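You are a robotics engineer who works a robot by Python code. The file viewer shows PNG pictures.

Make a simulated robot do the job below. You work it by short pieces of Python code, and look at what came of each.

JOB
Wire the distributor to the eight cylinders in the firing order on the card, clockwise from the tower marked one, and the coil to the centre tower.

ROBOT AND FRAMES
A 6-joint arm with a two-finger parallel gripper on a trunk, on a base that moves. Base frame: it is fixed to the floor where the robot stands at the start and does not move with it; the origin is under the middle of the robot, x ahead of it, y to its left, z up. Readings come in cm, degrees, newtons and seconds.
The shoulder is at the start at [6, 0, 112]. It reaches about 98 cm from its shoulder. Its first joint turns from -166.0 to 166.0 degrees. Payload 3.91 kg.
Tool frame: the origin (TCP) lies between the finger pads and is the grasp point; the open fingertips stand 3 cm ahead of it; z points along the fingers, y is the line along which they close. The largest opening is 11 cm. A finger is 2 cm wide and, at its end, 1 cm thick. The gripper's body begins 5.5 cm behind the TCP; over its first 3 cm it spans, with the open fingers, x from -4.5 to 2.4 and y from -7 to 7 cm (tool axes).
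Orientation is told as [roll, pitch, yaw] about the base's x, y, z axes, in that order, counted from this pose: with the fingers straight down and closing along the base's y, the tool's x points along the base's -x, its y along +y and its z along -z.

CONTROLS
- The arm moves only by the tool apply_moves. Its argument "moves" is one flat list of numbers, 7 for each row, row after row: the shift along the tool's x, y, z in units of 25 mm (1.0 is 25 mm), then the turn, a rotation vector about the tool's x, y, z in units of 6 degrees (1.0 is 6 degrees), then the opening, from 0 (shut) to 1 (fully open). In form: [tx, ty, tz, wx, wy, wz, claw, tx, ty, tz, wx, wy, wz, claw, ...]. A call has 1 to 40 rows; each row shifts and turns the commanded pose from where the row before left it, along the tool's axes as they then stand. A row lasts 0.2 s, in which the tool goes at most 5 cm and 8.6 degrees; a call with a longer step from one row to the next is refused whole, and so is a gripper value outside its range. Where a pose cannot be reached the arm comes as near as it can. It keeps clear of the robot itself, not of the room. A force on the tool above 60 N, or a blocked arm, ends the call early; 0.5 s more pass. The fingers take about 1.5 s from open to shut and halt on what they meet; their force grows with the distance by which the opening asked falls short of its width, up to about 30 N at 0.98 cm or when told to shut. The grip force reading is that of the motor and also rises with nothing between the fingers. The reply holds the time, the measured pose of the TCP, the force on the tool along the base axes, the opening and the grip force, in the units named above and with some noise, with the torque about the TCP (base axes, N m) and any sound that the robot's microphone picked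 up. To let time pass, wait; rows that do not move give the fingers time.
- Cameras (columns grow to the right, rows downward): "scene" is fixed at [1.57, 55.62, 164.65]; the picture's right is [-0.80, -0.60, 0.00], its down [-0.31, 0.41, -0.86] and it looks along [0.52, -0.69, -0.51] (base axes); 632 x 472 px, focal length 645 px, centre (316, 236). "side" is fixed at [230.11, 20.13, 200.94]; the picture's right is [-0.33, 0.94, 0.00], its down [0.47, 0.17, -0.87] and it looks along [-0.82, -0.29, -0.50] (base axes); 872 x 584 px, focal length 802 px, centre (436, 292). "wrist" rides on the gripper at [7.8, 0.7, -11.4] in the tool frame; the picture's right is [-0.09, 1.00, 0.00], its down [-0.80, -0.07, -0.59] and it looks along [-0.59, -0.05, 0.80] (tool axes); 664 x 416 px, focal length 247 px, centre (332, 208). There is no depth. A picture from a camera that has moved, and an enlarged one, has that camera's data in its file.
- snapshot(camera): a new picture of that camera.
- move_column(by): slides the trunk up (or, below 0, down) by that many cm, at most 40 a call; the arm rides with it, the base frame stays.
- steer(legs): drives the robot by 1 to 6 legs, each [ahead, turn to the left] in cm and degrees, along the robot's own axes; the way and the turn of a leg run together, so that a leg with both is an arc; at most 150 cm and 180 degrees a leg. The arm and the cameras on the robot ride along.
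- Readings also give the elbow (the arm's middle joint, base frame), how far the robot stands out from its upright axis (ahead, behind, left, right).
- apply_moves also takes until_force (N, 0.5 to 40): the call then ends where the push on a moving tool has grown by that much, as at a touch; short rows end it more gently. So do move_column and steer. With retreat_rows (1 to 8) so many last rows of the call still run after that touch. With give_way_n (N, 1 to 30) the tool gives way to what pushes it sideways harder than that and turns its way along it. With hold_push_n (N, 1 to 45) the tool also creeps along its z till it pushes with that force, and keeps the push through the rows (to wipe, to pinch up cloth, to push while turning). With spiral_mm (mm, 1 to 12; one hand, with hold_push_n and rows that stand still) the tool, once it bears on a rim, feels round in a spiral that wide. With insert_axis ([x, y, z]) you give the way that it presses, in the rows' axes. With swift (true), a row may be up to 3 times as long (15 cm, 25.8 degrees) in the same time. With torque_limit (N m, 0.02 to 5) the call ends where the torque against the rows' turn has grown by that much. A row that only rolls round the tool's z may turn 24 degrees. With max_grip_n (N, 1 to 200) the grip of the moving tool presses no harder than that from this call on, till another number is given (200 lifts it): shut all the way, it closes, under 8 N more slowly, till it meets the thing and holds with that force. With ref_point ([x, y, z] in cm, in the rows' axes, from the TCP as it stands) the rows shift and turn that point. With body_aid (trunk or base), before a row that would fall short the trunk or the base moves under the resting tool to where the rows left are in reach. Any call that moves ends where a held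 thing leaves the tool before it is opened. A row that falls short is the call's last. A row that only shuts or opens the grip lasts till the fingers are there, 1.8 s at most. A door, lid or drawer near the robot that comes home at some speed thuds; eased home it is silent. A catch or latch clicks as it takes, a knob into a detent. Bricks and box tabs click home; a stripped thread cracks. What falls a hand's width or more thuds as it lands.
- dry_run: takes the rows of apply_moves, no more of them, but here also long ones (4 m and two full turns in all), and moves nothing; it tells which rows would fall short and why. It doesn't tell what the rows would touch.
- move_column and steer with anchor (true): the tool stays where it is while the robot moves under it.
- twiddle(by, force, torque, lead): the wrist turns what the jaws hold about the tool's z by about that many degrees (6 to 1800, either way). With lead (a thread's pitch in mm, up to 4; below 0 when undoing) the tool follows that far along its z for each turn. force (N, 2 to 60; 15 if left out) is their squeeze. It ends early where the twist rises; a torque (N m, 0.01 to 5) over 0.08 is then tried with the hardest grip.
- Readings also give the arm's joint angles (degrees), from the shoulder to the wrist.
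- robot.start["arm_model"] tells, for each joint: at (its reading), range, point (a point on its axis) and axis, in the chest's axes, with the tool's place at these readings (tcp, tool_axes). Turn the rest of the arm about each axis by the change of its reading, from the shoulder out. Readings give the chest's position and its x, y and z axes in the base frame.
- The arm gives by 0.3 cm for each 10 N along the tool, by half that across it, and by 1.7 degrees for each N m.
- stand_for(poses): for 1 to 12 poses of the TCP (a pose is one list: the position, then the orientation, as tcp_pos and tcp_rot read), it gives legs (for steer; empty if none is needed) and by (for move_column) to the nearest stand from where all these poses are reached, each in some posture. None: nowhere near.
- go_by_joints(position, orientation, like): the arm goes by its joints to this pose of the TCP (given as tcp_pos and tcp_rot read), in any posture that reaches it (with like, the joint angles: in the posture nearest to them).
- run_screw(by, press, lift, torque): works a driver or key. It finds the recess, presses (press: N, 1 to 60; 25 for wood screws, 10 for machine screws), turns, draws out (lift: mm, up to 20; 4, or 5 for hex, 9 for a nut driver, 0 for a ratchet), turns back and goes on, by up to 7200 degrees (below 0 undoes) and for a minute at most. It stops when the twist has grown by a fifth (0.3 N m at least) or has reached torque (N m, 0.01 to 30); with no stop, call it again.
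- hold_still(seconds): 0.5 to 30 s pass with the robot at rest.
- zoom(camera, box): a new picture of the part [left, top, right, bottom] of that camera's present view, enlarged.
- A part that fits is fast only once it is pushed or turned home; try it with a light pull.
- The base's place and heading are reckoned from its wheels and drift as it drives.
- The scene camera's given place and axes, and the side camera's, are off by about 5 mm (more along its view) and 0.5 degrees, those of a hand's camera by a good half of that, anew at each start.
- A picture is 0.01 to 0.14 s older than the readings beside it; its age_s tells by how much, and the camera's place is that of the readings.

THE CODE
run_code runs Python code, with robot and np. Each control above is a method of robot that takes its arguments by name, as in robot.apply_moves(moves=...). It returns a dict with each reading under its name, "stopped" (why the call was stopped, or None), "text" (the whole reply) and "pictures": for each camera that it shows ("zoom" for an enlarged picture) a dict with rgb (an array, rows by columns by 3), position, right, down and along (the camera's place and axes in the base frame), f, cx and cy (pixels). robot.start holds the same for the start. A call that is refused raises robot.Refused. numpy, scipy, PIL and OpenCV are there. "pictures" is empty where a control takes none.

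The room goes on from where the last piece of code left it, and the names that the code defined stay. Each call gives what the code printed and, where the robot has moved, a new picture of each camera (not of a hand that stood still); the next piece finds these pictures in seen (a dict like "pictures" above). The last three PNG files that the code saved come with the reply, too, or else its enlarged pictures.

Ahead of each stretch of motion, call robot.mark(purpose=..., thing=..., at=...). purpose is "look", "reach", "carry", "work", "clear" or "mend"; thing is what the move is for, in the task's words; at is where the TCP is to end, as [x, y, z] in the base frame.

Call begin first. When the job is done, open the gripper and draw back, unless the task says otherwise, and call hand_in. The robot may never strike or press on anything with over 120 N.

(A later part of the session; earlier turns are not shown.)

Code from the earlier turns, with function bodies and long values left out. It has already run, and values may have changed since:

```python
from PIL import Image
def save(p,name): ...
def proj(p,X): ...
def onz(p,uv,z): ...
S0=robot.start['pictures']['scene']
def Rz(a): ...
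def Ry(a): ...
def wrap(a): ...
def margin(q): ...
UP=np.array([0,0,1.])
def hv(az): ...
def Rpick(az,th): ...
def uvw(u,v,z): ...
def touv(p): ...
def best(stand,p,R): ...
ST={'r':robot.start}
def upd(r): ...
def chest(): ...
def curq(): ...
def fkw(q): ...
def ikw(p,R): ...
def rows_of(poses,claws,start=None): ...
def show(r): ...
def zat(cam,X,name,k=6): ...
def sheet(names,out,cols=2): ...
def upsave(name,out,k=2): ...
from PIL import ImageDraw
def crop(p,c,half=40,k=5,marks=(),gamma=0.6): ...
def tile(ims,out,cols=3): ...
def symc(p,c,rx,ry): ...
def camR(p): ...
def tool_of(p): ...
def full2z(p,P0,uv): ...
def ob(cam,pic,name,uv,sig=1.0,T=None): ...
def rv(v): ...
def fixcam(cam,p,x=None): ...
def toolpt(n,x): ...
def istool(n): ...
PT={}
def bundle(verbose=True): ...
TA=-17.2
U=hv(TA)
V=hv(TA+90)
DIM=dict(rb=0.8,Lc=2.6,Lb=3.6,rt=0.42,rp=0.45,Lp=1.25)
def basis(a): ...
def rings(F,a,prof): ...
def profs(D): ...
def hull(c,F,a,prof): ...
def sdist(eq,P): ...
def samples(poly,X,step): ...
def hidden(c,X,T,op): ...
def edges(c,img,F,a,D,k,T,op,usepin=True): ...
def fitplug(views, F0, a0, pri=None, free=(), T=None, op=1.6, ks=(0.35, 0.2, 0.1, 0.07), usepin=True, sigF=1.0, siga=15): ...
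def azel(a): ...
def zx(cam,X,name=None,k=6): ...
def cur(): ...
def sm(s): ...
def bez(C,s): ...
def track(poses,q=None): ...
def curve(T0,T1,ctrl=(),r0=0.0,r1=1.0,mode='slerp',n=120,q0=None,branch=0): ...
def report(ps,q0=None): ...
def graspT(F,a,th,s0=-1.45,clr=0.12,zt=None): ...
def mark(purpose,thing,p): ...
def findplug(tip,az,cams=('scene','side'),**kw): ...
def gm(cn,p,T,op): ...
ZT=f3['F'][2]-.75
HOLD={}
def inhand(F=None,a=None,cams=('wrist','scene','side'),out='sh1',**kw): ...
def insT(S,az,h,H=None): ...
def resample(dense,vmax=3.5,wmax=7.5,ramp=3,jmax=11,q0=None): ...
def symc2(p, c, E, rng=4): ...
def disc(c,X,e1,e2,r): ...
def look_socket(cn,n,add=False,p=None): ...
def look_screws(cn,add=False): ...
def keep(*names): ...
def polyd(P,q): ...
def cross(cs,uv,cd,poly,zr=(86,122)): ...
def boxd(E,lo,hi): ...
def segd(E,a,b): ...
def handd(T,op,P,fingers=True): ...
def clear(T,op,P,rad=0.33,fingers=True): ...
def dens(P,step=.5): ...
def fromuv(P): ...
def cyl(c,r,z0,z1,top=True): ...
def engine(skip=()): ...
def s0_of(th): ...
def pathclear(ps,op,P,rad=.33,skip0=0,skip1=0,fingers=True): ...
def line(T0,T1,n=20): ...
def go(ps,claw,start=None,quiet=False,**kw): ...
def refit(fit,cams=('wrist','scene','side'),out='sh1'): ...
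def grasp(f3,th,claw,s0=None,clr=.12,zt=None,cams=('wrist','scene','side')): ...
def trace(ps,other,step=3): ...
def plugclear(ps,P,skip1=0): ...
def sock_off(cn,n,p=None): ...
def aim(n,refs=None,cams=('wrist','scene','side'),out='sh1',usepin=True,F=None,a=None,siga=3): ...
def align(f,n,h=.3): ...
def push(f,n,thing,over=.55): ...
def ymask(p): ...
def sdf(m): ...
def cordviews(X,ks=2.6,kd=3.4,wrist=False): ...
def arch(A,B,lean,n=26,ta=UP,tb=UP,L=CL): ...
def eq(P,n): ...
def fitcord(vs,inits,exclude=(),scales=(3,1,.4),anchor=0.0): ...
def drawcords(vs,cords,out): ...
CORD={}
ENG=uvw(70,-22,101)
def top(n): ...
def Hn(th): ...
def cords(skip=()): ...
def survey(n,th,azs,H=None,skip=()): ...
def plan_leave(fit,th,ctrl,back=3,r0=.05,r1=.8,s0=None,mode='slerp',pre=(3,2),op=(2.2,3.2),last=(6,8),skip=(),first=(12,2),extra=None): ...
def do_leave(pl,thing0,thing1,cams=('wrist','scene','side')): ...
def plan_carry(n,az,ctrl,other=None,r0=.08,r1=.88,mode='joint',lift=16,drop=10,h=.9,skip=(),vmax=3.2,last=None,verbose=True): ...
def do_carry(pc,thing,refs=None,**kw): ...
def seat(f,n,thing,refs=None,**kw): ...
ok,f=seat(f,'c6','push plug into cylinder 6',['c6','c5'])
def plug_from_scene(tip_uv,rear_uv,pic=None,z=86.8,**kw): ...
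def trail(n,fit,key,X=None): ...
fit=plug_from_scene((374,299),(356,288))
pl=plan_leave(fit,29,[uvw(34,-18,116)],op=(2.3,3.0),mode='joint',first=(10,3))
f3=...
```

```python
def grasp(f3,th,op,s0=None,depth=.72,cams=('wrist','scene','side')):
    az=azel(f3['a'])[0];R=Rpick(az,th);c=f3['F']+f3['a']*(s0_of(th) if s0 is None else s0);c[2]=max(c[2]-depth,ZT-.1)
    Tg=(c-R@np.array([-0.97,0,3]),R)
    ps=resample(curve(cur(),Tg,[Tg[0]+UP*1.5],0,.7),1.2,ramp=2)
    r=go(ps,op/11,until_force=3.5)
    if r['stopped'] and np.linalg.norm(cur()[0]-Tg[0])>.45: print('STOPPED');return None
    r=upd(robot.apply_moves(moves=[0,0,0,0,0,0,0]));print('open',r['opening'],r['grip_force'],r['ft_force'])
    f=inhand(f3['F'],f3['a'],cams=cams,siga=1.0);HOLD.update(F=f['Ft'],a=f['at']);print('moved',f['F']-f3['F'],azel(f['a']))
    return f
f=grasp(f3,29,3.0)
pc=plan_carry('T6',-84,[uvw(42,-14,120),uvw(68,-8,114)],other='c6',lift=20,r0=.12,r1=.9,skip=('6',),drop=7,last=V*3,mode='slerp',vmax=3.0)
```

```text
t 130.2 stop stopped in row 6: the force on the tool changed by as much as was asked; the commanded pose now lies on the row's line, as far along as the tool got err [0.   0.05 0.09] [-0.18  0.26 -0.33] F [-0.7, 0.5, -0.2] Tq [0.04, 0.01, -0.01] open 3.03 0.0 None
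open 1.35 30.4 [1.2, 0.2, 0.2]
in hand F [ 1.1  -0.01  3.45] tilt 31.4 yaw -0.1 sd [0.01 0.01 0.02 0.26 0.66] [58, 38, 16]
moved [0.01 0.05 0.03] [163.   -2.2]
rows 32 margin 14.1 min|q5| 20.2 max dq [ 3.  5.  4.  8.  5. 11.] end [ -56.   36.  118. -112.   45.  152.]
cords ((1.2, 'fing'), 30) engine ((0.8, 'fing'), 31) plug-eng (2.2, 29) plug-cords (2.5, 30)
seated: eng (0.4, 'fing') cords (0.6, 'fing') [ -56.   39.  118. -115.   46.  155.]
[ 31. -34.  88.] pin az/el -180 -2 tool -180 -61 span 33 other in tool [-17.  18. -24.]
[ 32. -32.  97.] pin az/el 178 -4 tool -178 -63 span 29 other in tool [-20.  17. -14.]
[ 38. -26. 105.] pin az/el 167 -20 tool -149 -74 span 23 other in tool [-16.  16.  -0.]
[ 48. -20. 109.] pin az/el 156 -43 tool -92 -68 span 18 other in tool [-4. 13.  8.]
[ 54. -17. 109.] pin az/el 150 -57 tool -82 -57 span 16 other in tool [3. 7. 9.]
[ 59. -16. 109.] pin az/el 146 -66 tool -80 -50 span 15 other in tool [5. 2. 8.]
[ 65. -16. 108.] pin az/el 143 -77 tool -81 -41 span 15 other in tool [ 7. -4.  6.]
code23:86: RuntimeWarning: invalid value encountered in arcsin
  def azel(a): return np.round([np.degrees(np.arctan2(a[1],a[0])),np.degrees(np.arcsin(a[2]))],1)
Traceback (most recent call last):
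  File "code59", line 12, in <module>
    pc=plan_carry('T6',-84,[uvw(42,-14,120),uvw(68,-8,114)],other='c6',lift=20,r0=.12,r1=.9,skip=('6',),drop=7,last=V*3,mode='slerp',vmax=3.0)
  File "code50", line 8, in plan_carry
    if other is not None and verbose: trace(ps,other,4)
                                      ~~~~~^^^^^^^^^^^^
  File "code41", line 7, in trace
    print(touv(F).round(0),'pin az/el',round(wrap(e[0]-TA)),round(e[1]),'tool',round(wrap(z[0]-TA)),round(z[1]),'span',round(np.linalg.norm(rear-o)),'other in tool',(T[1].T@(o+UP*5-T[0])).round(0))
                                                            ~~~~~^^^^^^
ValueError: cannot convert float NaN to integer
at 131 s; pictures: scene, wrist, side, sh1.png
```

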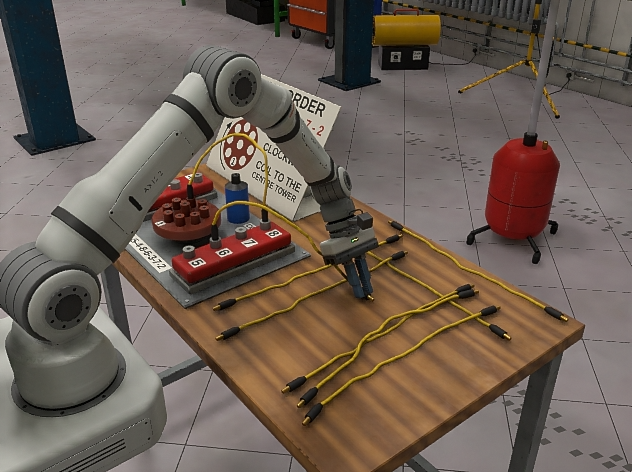

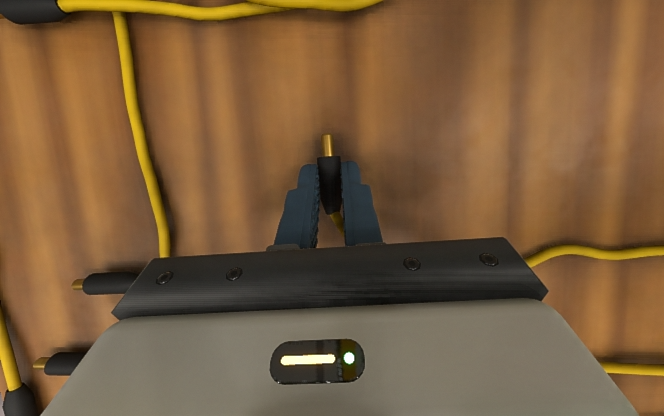

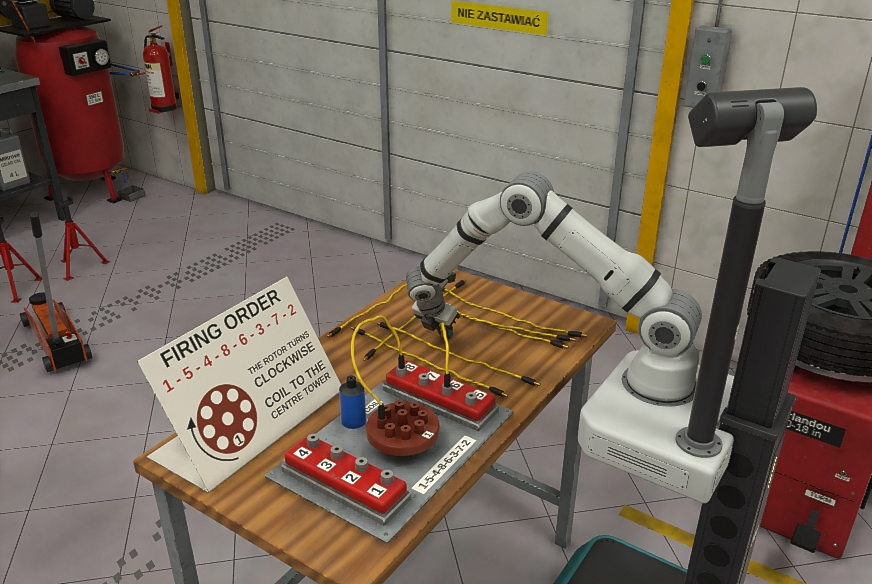

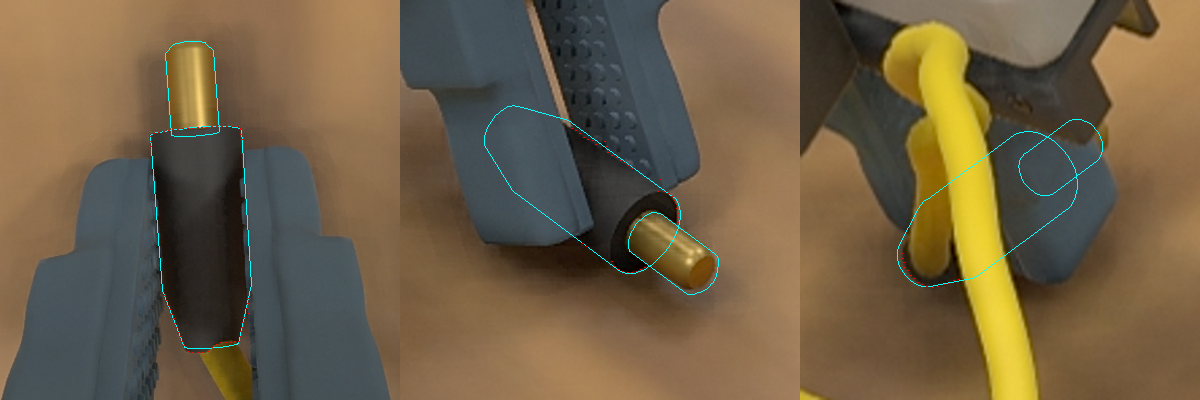

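```python
def azel(a):
    a=a/np.linalg.norm(a);return np.round([np.degrees(np.arctan2(a[1],a[0])),np.degrees(np.arcsin(np.clip(a[2],-1,1)))],1)
def settilt(th): HOLD['a']=np.array([np.cos(np.radians(th)),0,np.sin(np.radians(th))]);HOLD['F']=HOLD['F']*[1,0,1]
settilt(29.5)
pc=plan_carry('T6',-84,[uvw(42,-10,122),uvw(70,-3,116)],other='c6',lift=20,r0=.12,r1=.9,skip=('6',),drop=7,last=V*3,mode='slerp',vmax=3.0)
if pc['ok']:
    f=do_carry(pc,'lead for cylinder 6, distributor end',['T6','TC','T3','T4','T7'])
    if f: f_=aim('T6',cams=('scene','side'),out='sh2',F=f['F'],a=f['a'])
```

```text
rows 33 margin 11.9 min|q5| 22.6 max dq [ 3.  6.  4.  7.  4. 11.] end [ -56.   36.  119. -114.   47.  154.]
cords ((1.2, 'fing'), 31) engine ((0.8, 'fing'), 32) plug-eng (2.1, 30) plug-cords (2.5, 31)
seated: eng (0.4, 'fing') cords (0.7, 'fing') [ -56.   39.  118. -116.   48.  157.]
[ 31. -34.  88.] pin az/el -180 0 tool -180 -61 span 33 other in tool [-17.  18. -24.]
[ 32. -31.  97.] pin az/el 179 -2 tool -178 -62 span 29 other in tool [-20.  16. -14.]
[ 37. -25. 105.] pin az/el 168 -16 tool -154 -73 span 23 other in tool [-17.  15.  -1.]
[ 46. -18. 110.] pin az/el 157 -38 tool -96 -69 span 18 other in tool [-7. 12.  9.]
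[ 53. -15. 111.] pin az/el 151 -54 tool -82 -57 span 17 other in tool [ 1.  7. 11.]
[ 58. -14. 110.] pin az/el 147 -64 tool -80 -50 span 16 other in tool [ 4.  2. 11.]
[ 64. -14. 109.] pin az/el 143 -75 tool -81 -41 span 16 other in tool [ 6. -4.  9.]
[ 73. -17. 104.] pin az/el 138 -89 tool -84 -30 span 16 other in tool [  4. -13.   2.]
[ 75. -21.  97.] pin az/el -140 -90 tool -84 -30 span 17 other in tool [  0. -15.  -5.]
[ 75. -21.  97.] pin az/el -140 -90 tool -84 -30 span 17 other in tool [  0. -15.  -5.]
t 138.2 stop None err [-0.17  0.03  0.26] [ 0.29 -0.18 -0.04] F [0.4, 0.2, -0.4] Tq [0.02, -0.01, 0.02] open 1.35 30.1 None
ref [(array([-0.01,  0.13]), np.float64(1.31)), (array([-0.  ,  0.14]), np.float64(1.44)), (array([0.05, 0.12]), np.float64(0.16)), (array([-0.11,  0.16]), np.float64(0.06)), (array([0.1 , 0.14]), np.float64(0.19))]
in hand [1.22 0.   3.18] 29.8 tip-socket [-0.13  0.32  1.03] lean [-0.6  0.2] [92, 71, 35] [0.01 0.01 0.01 0.3  0.15]
in hand [1.33 0.08 3.24] 28.4 tip-socket [-0.03  0.35  1.05] lean [-0.1  1.5] [71, 49] [0.01 0.01 0.01 0.23 0.31]
at 138 s; pictures: scene, wrist, side, sh1.png, sh2.png
```

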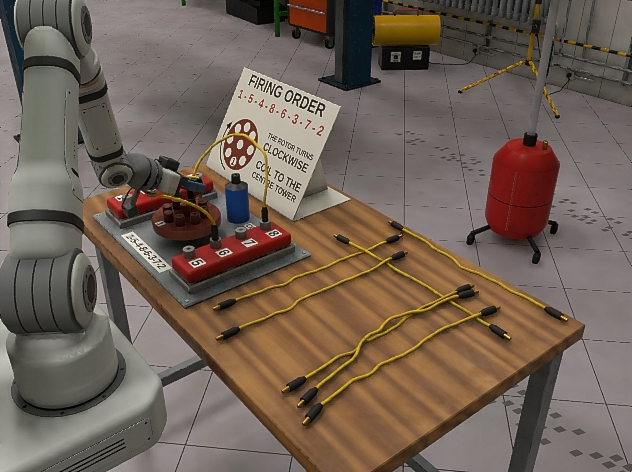

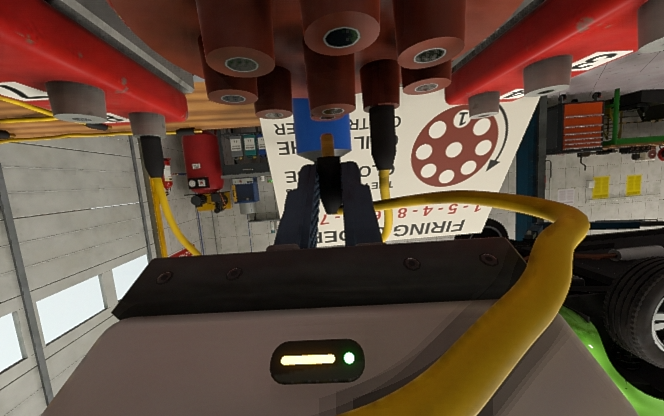

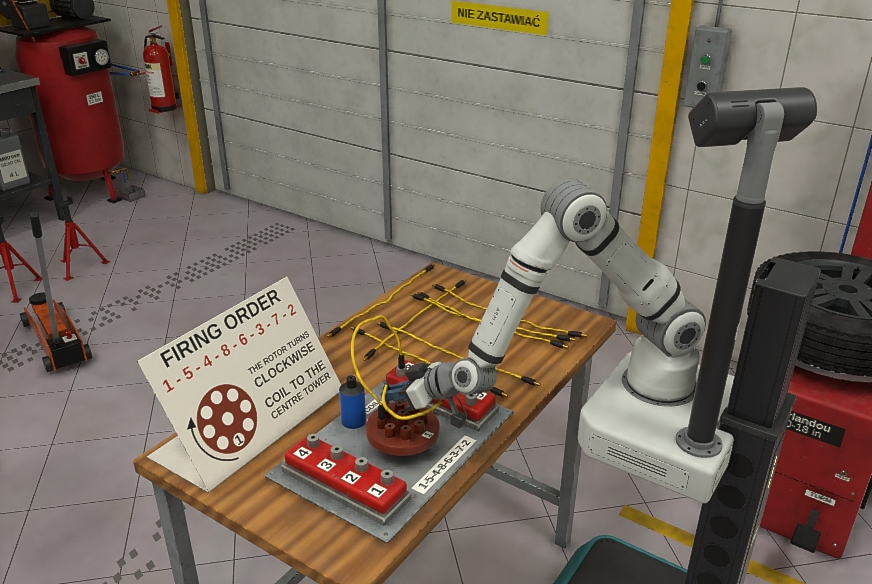

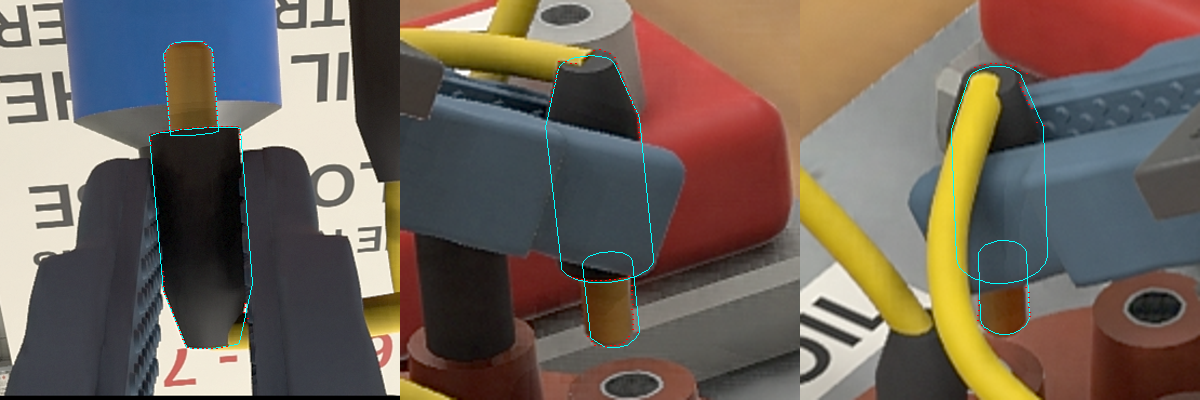

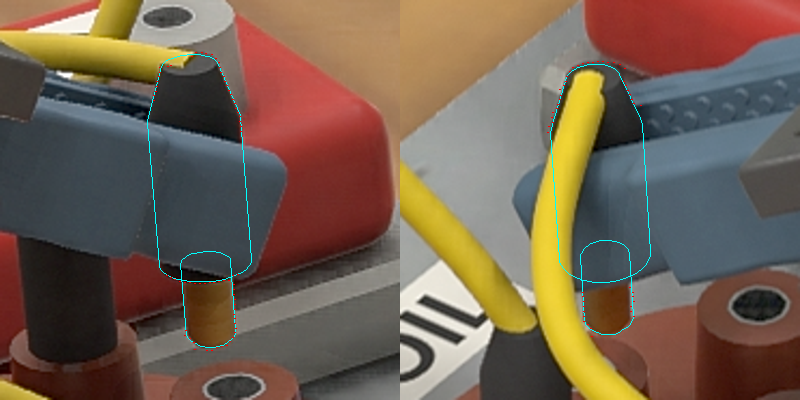

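```python
a=zx('scene',uvw(72,-12,101),k=5);b=zx('side',uvw(72,-12,101),k=6);tile([Image.fromarray(a['rgb']),Image.fromarray(b['rgb'])],'sh1',2)
vs=cordviews(ENG,wrist=True);B=f['F']-f['a']*3.5;A=top('c6')
init=eq(np.vstack([A,fromuv([(62,-13,101),(68,-10,102),(74,-8,101),(80,-9,100),(82,-14,100),(79,-19,100.5)]),B]),26)
P,sc=fitcord(vs[:2],[init],exclude=[CORD['8']],scales=(1,.4));print(sc,touv(P)[::2].round(1).tolist());drawcords(vs,{'6':P},'sh2');print({k:round(v.min(),1) for k,v in handd(cur(),1.4,dens(P)).items()})
```

```text
[135] [[59.4, -15.5, 97.4], [58.2, -14.3, 100.2], [58.9, -12.4, 102.5], [61.3, -10.6, 103.6], [64.3, -9.5, 103.5], [67.5, -8.9, 102.8], [70.7, -8.5, 102.0], [73.7, -8.6, 100.8], [76.1, -10.2, 99.3], [77.3, -12.7, 97.7], [77.9, -15.7, 97.0], [77.7, -18.6, 98.2], [76.0, -20.4, 100.2]]
{'fing': np.float64(0.1), 'body': np.float64(0.3), 'box': np.float64(6.0), 'flange': np.float64(1.6), 'wrist': np.float64(5.4), 'cam': np.float64(2.8)}
at 138 s; pictures: sh1.png, sh2.png
```

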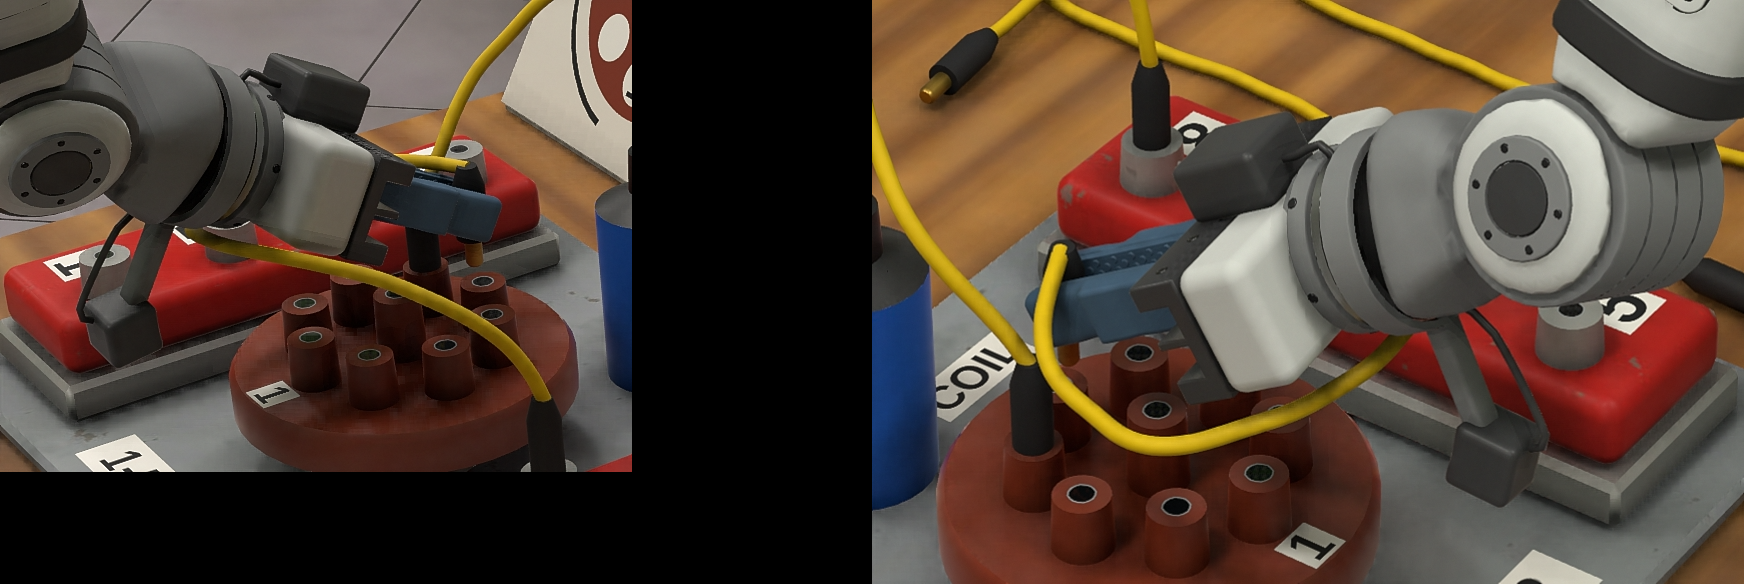

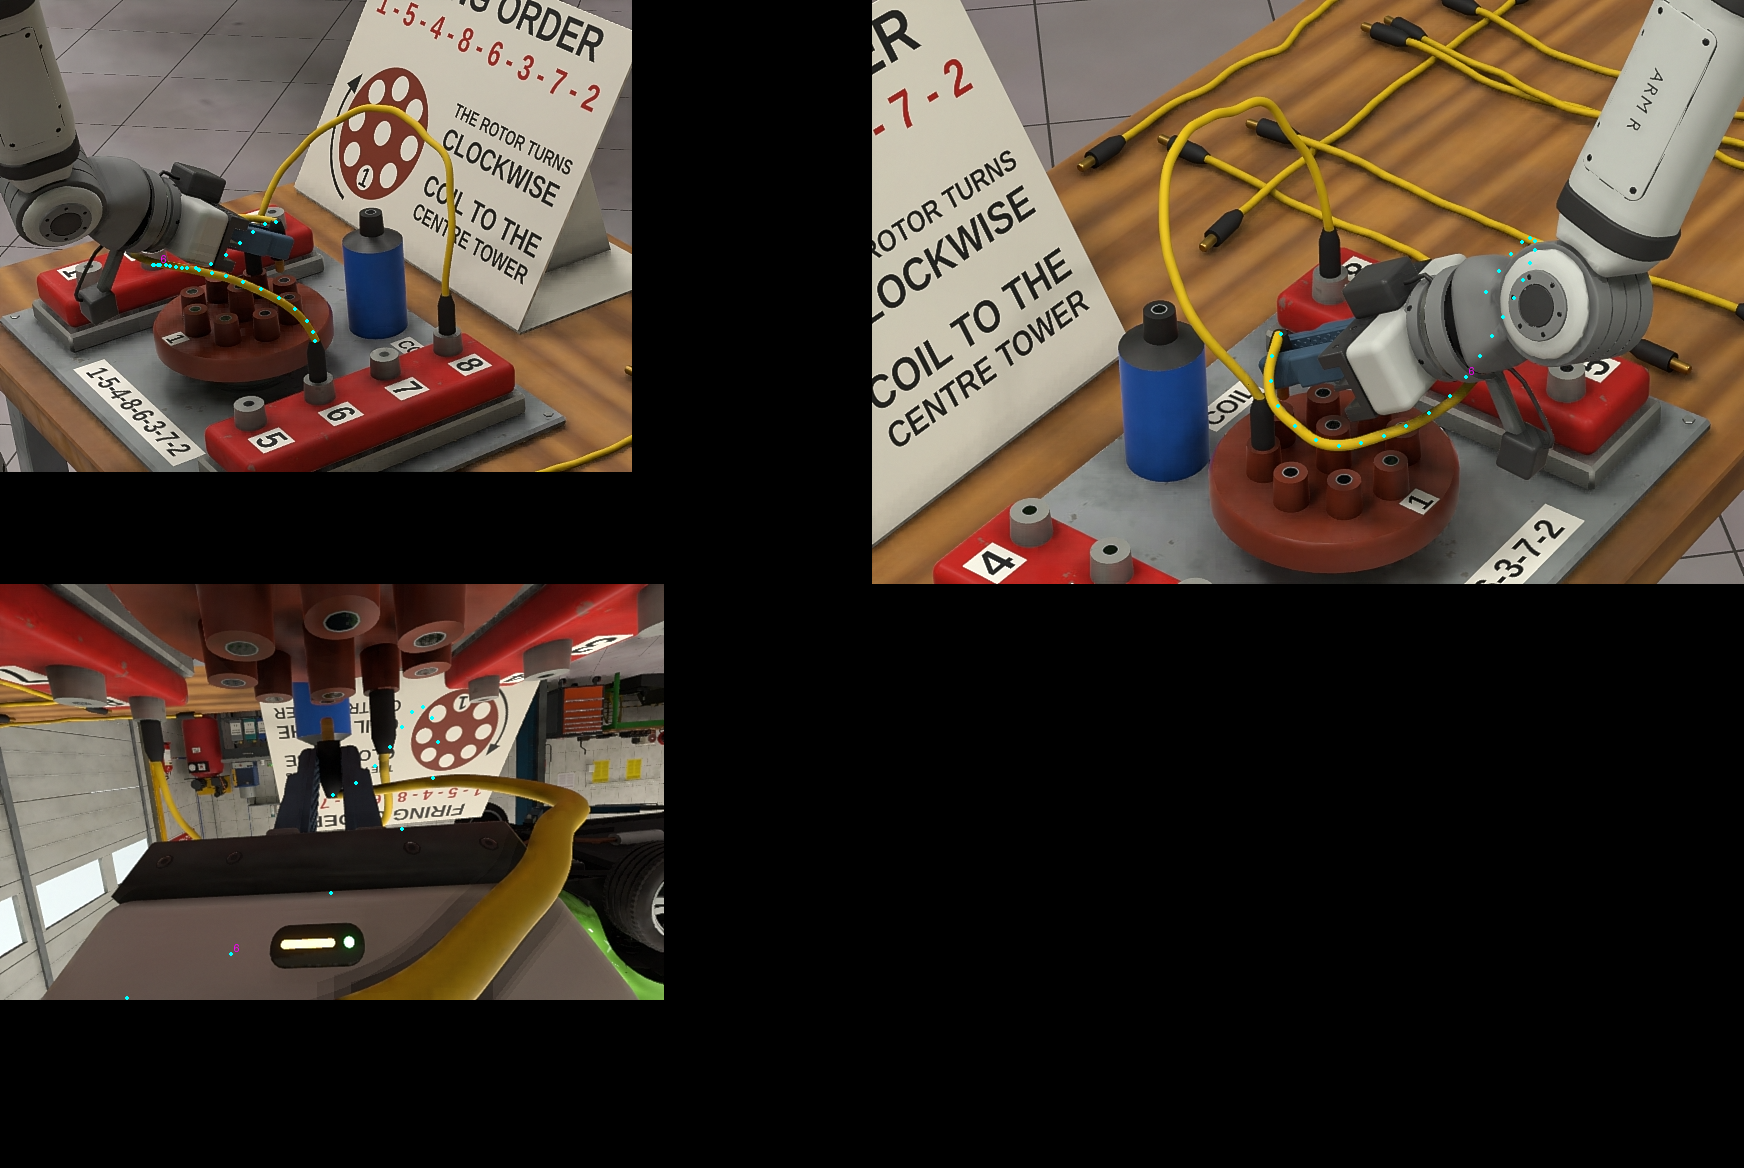

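```python
def aim(n,refs=None,cams=('wrist','scene','side'),out='sh1',usepin=True,F=None,a=None,siga=3):
    T=cur();op=ST['r']['opening']
    if F is None: F=T[0]+T[1]@HOLD['F'];a=T[1]@HOLD['a']
    vs=[]
    for cn in cams:
        p=zx(cn,F-a*.6,k=(3.5 if cn=='wrist' else 6))
        if cn=='wrist':
            A=[np.eye(3)/.2];b=[np.zeros(3)];used=[]
            for m in (refs or [n]):
                o,e=sock_off(cn,m)
                if e<.4:
                    v=PT[m]-p['position'];dz=v@p['along'];used.append((m,o.round(2).tolist()))
                    A.append(np.array([-(p[k]-p['along']*(v@p[k])/dz) for k in ('right','down')])/.02);b.append(o/.02)
            sh=np.linalg.lstsq(np.vstack(A),np.concatenate(b),rcond=None)[0];print('refs',used,'shift',sh)
            p=dict(p);p['position']=p['position']+sh;T=(T[0]+sh,T[1]);F=F+sh
        vs.append((cn,p))
    y=T[1][:,1]
    f=fitplug(vs,F,a,T=T,op=max(op,1.4),pri=lambda F,a:[(a@y)/.02,((F-a*1.7-T[0])@y)/.1],usepin=usepin,ks=(.3,.2,.12,.08,.07),siga=siga)
    f['Ft']=T[1].T@(f['F']-T[0]);f['at']=T[1].T@f['a'];f['tip']=f['F']+f['a']*DIM['Lp'];f['vs']=vs;f['T']=T
    print('in hand',f['Ft'],np.degrees(np.arctan2(f['at'][2],f['at'][0])).round(1),'tip-socket',f['tip']-PT[n],'lean',np.degrees(f['a'][:2]).round(1),f['n'],f['sd'])
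    if out: tile(f['ims'],out,4)
    return f
RD=['T1','T2','T5','T7','T4','T3','TC']
f=aim('T6',RD)
ok,f=seat(f,'T6','push plug into the tower for cylinder 6',RD)
```

```text
refs [('T5', [-0.1, 0.2]), ('T7', [0.1, 0.14]), ('T4', [-0.11, 0.16]), ('T3', [0.05, 0.12])] shift [ 0.06  0.24 -0.06]
in hand [ 1.15 -0.02  3.39] 29.3 tip-socket [-0.1   0.38  1.08] lean [-0.   0.6] [90, 72, 39] [0.   0.01 0.   0.31 0.13]
t 139.1 stop None err [-0.    0.26  0.01] [ 0.26 -0.24  0.02] F [-0.3, -0.2, -0.9] Tq [0.02, 0.01, 0.02] open 1.35 30.2 None
refs [('T5', [-0.03, 0.02]), ('T7', [-0.04, 0.01]), ('T4', [-0.04, 0.01]), ('T3', [-0.05, 0.01])] shift [ 0.04 -0.02 -0.01]
in hand [ 1.16 -0.01  3.36] 28.6 tip-socket [0.   0.05 0.34] lean [0.4 0.9] [91, 69, 33] [0.   0.01 0.01 0.3  0.13]
t 140.4 stop None err [-0.03 -0.07  0.01] [-0.17  0.21 -0.12] F [-2.4, 0.4, 2.1] Tq [-0.04, 0.08, -0.05] open 1.35 30.3 None
t 142.2 stop None err [0.09 0.1  0.52] [-1.12  0.26  0.18] F [-2.8, 1.7, 12.7] Tq [-0.17, 0.11, -0.04] open 1.35 29.7 snap
in hand F [1.17 0.01 3.36] tilt 26.0 yaw 0.4 sd [0.05 0.06 0.01 1.3  1.06] [26, 38, 45]
face [0.07 0.05 0.02] [ 61.7 -87.5] SNAP
at 142 s; pictures: scene, wrist, side, sh2.png, sh1.png
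```

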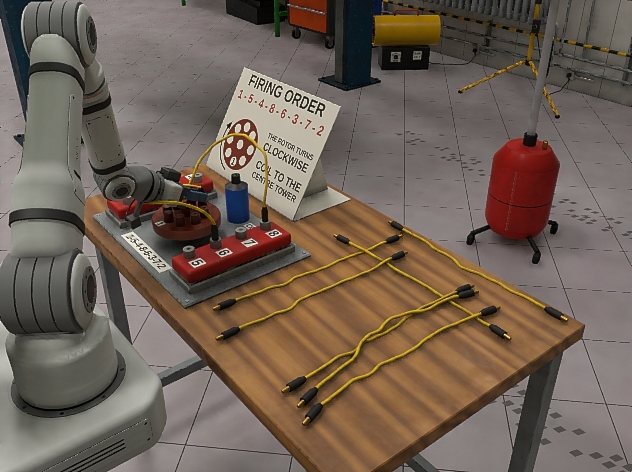

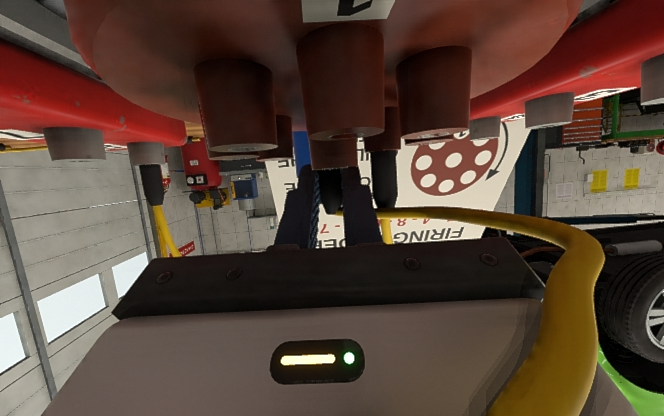

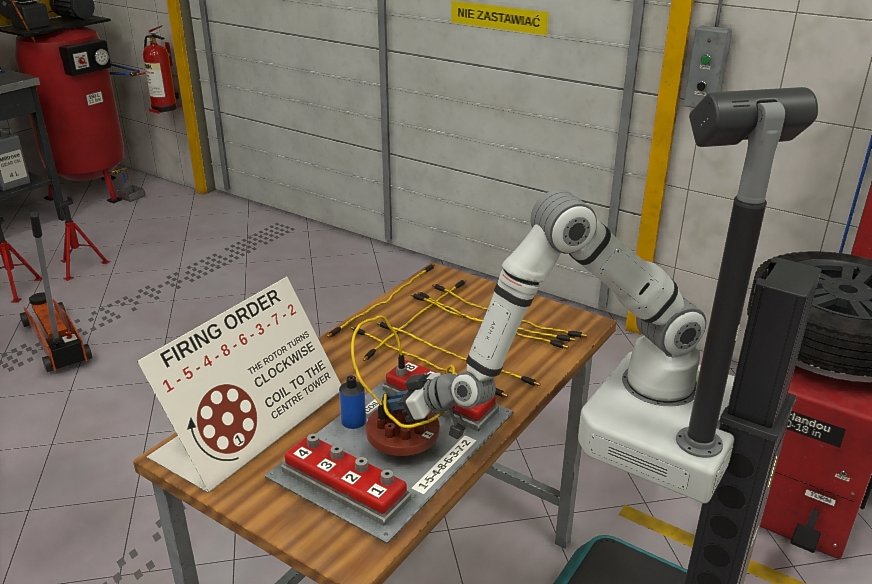

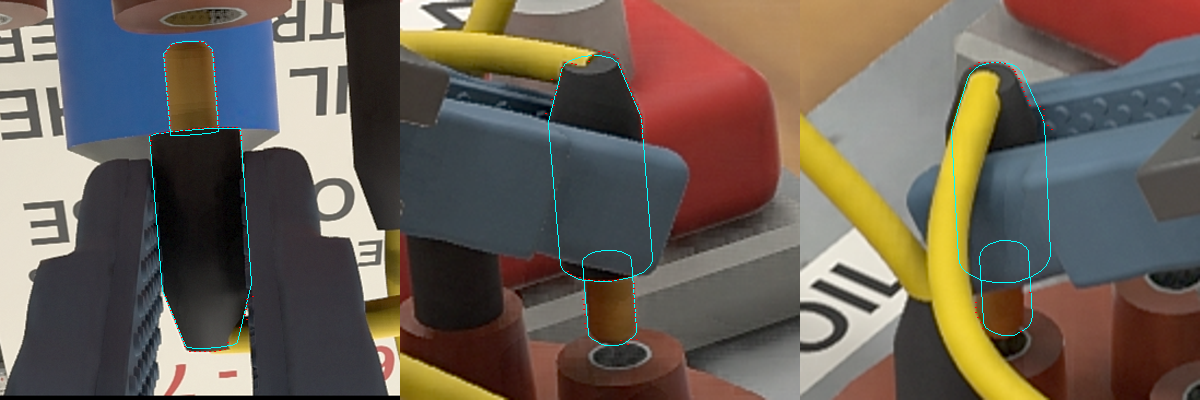

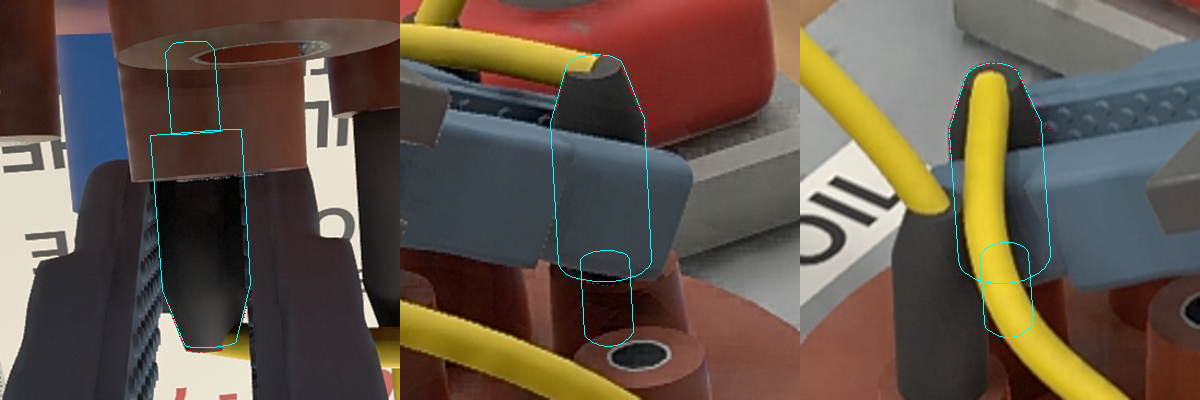

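```python
def release(thing,back,op=2.1,extra=np.zeros(3),vmax=2.5):
    Tc=ST['cmd'];Tm=cur();Trel=(Tc[0]+(Tm[0]-Tc[0])*np.array([.5,.5,1])+UP*.08,Tc[1]);z=Trel[1][:,2];Tb=(Trel[0]-z*back+extra,Trel[1])
    ps=resample(curve(Trel,Tb,[Trel[0]-z*4]),vmax);report(ps)
    mark('clear',thing,Tb[0]);go([Trel,Trel],[0,op/11],start=Tc);return go(ps,op/11,start=Trel,until_force=None) if False else go(ps,op/11,start=Trel)
r=release('lead for cylinder 6, distributor end',15,extra=-UP*1.5)
vs=cordviews(ENG);tile([Image.fromarray(p['rgb']) for _,p in vs],'sh2',2)
```

```text
rows 9 margin 14.8 min|q5| 48.2 max dq [2. 2. 2. 3. 1. 1.] end [ -71.   26.  131. -101.   53.  154.]
t 143.0 stop None err [ 0.1  -0.01 -0.05] [-0.17  0.16  0.05] F [-0.9, -0.1, 0.2] Tq [0.0, -0.04, 0.0] open 2.05 0.1 None
t 146.0 stop stopped in row 8: the force on the tool passed its limit at 65 N (the readings are from after the stop); the commanded pose is now the measured one err [-1.91 -5.18 -2.29] [-1.36 -1.03  2.01] F [-9.5, -17.8, -5.5] Tq [-0.12, -0.1, 0.23] open 2.2 0.1 None
at 146 s; hardest force stop 65 N; pictures: scene, wrist, side, sh2.png
```

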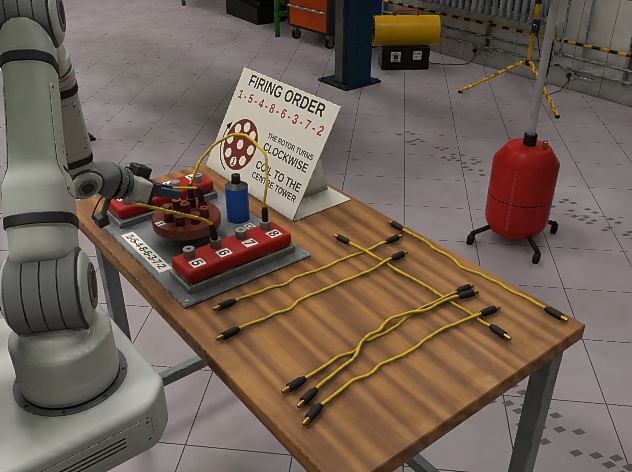

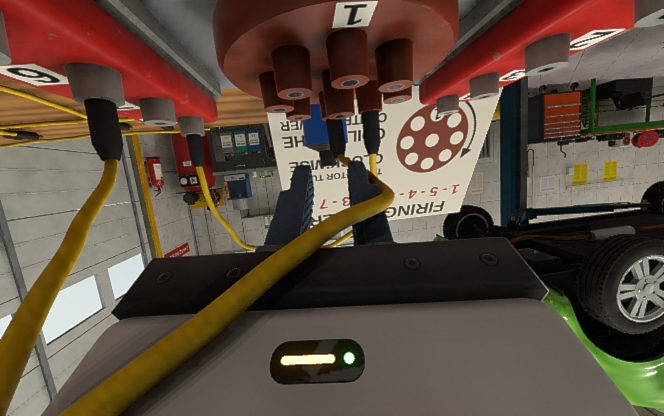

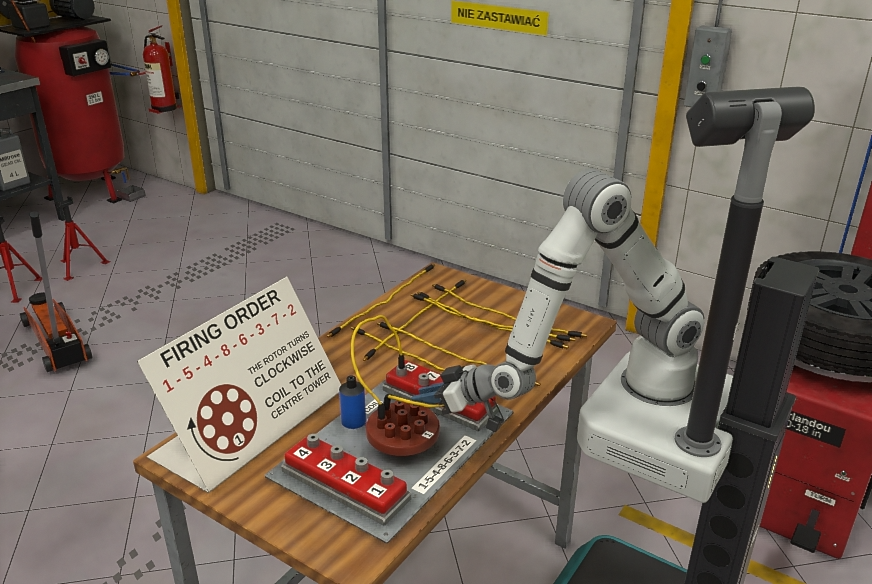

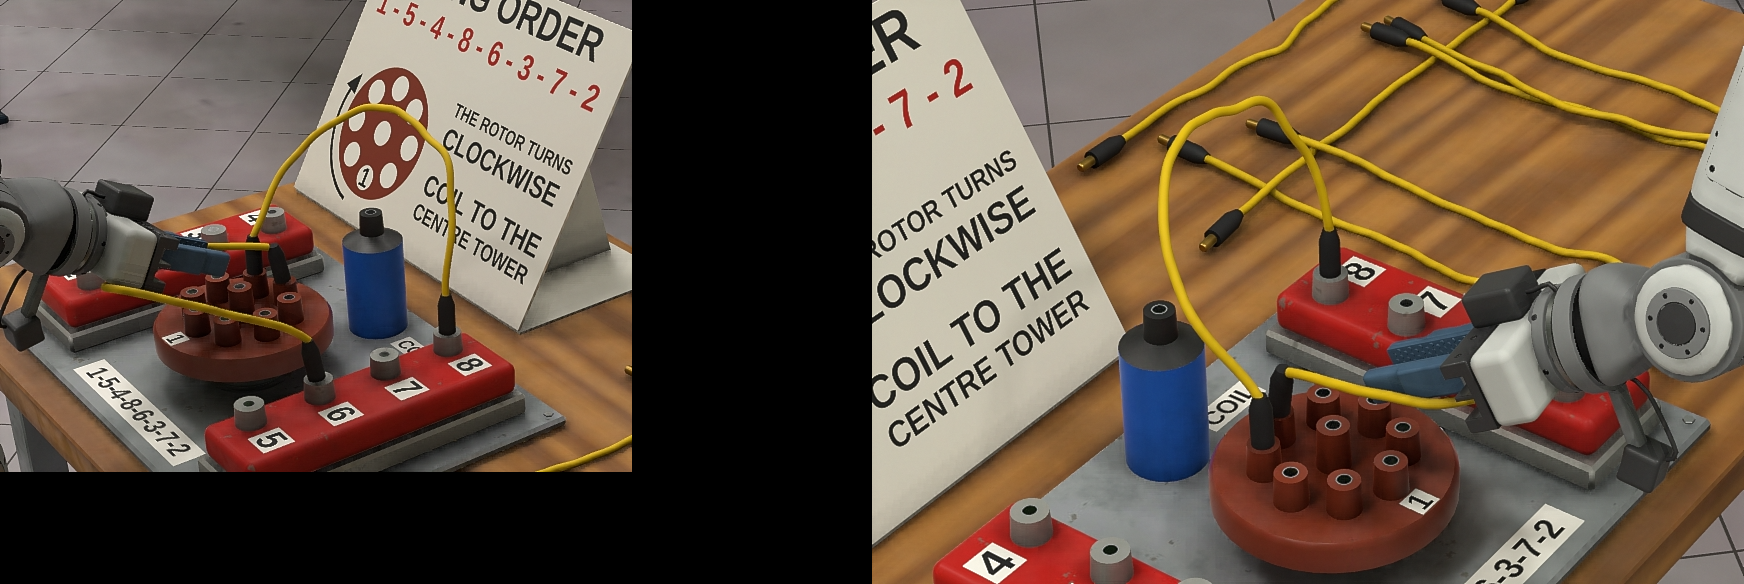

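```python
T=cur();print(touv(T[0]),ST['r']['joint angles']);print(ST['r']['text'])
H=T[0]+T[1]@np.array([2.5,0,-9]);print(touv(H))
a=zx('scene',H,k=6);b=zx('side',H,k=6)
def drawhand(cn,p,T):
    c=fixcam(cn,p);im=Image.fromarray((255*(p['rgb']/255.)**.7).astype(np.uint8));d=ImageDraw.Draw(im)
    for y in (-6,6):
        q=proj(c,T[0]+np.array([[2.5,y,-10.8],[2.5,y,-5.5]])@T[1].T);d.text(tuple(q[0]),f'{y}',fill=(255,0,255));d.ellipse([q[0][0]-2,q[0][1]-2,q[0][0]+2,q[0][1]+2],fill=(255,0,255))
    return im.resize((im.width*3//2,im.height*3//2),Image.BICUBIC)
drawhand('scene',a,T).save('sh1.png');drawhand('side',b,T).save('sh2.png')
a=zx('scene',uvw(68,-18,97),k=6);save(a,'sh3.png')
```

```text
[ 72.75 -11.16 101.26] [-63.1, 30.5, 0.0, 129.5, -113.7, 51.8, 160.9]
t: 146.0
tcp_pos: [103.94, -25.71, 101.32]
tcp_rot: [3.5, -61.6, -102.1]
ft_force: [-9.5, -17.8, -5.5]
wrist_torque: [-0.12, -0.1, 0.23]
opening: 2.2
grip_force: 0.1
joint angles: [-63.1, 30.5, 0.0, 129.5, -113.7, 51.8, 160.9]
elbow: [95.13, 3.63, 144.5]
joints allow a turn about the tool's z of: [10.0, -330.0]
trunk travel left (down, up): [-54.5, 6.5]
robot x, y, heading: [79.45, 25.31, -106.8]
stands out: [45.4, 26.0, 43.0, 26.3]
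chest position: [79.35, 25.27, 112.03]
chest axes: [[-0.2871, -0.9579, -0.0025], [0.9579, -0.2871, 0.0001], [-0.0008, -0.0024, 1.0]]
stops so far: 1, the hardest at 65 N
stopped in row 8: the force on the tool passed its limit at 65 N (the readings are from after the stop); the commanded pose is now the measured one
[ 71.42  -2.15 103.35]
at 146 s; pictures: sh1.png, sh2.png, sh3.png
```

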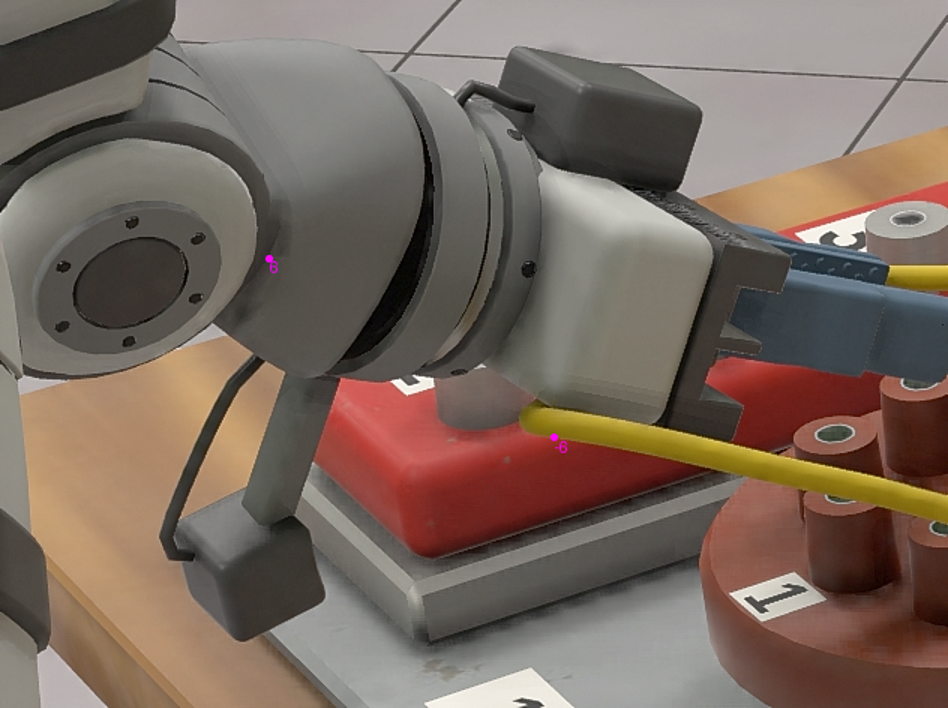

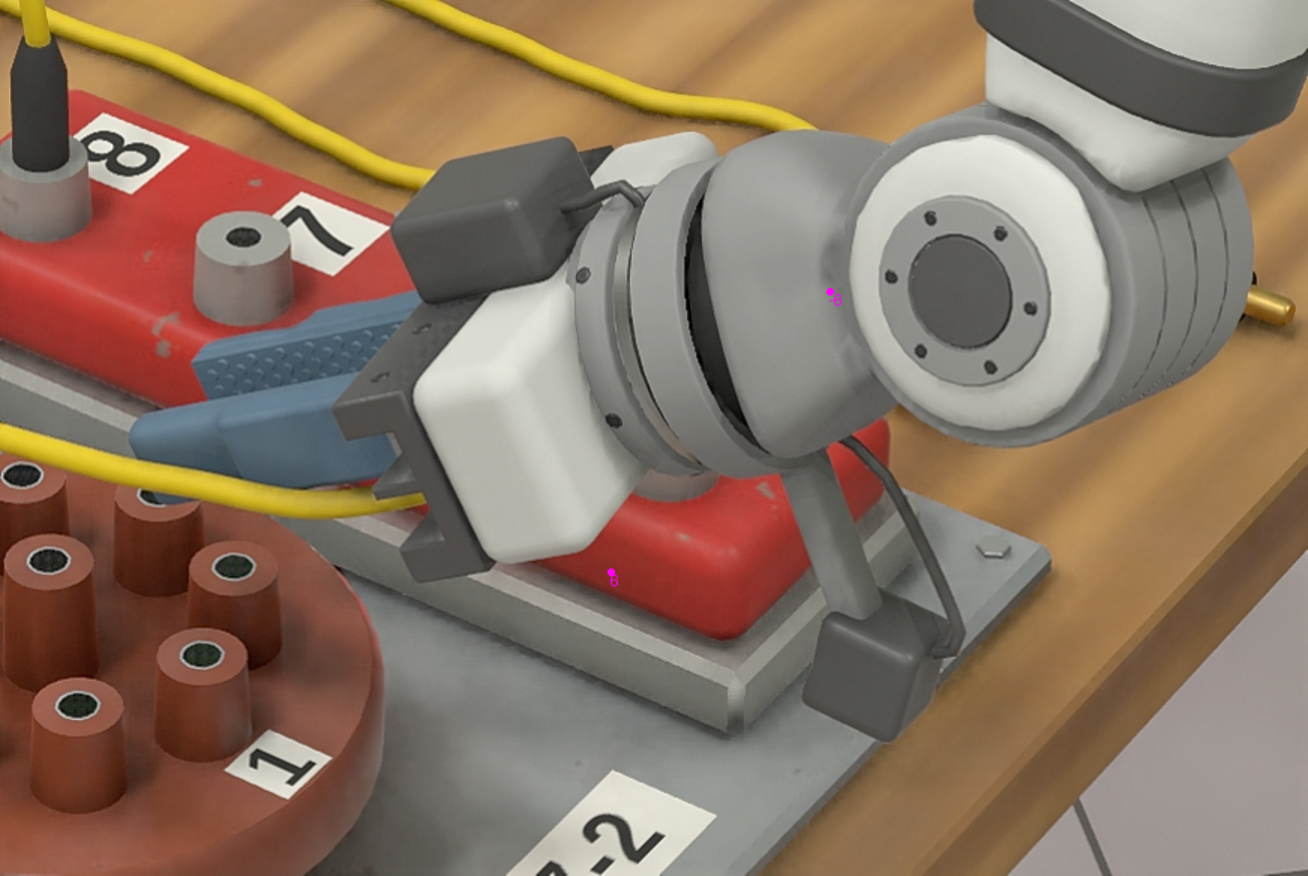

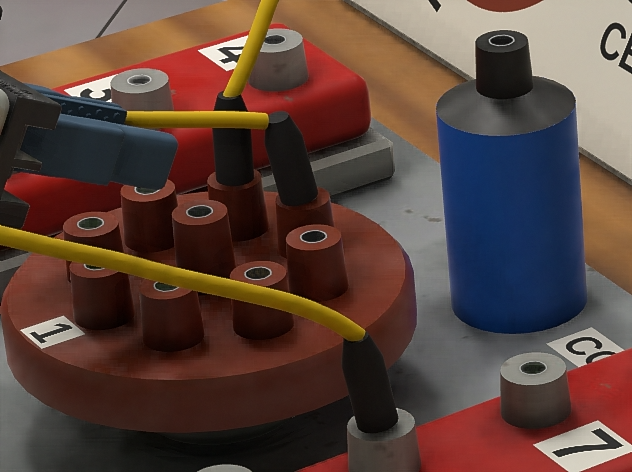

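```python
T0=cur();Cn=np.array([2.5,-5.5,-10.2]);C0_=T0[0]+T0[1]@Cn;print(touv(C0_))
def about(T,Cn,Cw,pitch,roll):
    R=T[1]@Ry(-pitch)@Rz(roll);return Cw-R@Cn,R
way=[about(T0,Cn,C0_-V*a+U*c+UP*b,p_,r_) for a,b,c,p_,r_ in ((0,0,0,0,0),(1.5,0,0,0,0),(3,.6,0,3,-3),(4.2,2,0,9,-9),(5,4,0,16,-15))]
for T in way:
    C=T[0]+T[1]@Cn;print(touv(T[0]),azel(T[1][:,2]),'len',np.linalg.norm(C-top('T6'))+np.linalg.norm(C-top('c6')),clear(T,2.2,engine(),0),clear(T,2.2,cords(('6',))),ikw(*T)[0].round(0))
d=sum([line(a,b,10) for a,b in zip(way[:-1],way[1:])],[]);ps=resample(d,1.2,4,ramp=2);report(ps)
mark('mend','cord of the lead for cylinder 6',ps[-1][0])
r=go(ps,2.2/11)
T=cur();H=T[0]+T[1]@np.array([2.5,0,-6]);a=zx('scene',H,k=4);b=zx('side',H,k=5);tile([Image.fromarray(a['rgb']),Image.fromarray(b['rgb'])],'sh1',2)
```

```text
[ 65.82  -1.88 103.76]
[ 72.75 -11.16 101.26] [-98.3 -28.4] len 38.072892190107254 (4.0, 'fing') (6.5, 'fing') [ -63.   31.  130. -114.   52.  161.]
[ 72.75 -12.66 101.26] [-98.3 -28.4] len 35.539939802301745 (3.4, 'fing') (5.3, 'fing') [ -61.   31.  128. -115.   51.  161.]
[ 72.87 -14.15 102.14] [-98.4 -25.4] len 33.54890915296833 (3.9, 'fing') (4.4, 'fing') [ -60.   31.  127. -117.   53.  158.]
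[ 73.05 -15.31 104.05] [-98.6 -19.4] len 32.970617670736935 (3.8, 'fing') (4.5, 'fing') [ -60.   32.  127. -120.   59.  153.]
[ 73.17 -16.12 106.71] [-98.8 -12.4] len 34.03126580661454 (5.7, 'fing') (5.7, 'fing') [ -60.   32.  127. -122.   65.  148.]
rows 10 margin 10.9 min|q5| 51.1 max dq [1. 0. 1. 1. 3. 2.] end [ -60.   32.  127. -122.   65.  148.]
t 148.5 stop None err [0.35 0.49 0.32] [ 0.44  0.47 -0.08] F [0.4, -0.3, 0.6] Tq [-0.01, 0.0, 0.0] open 2.17 0.1 None
at 148 s; pictures: scene, wrist, side, sh1.png
```

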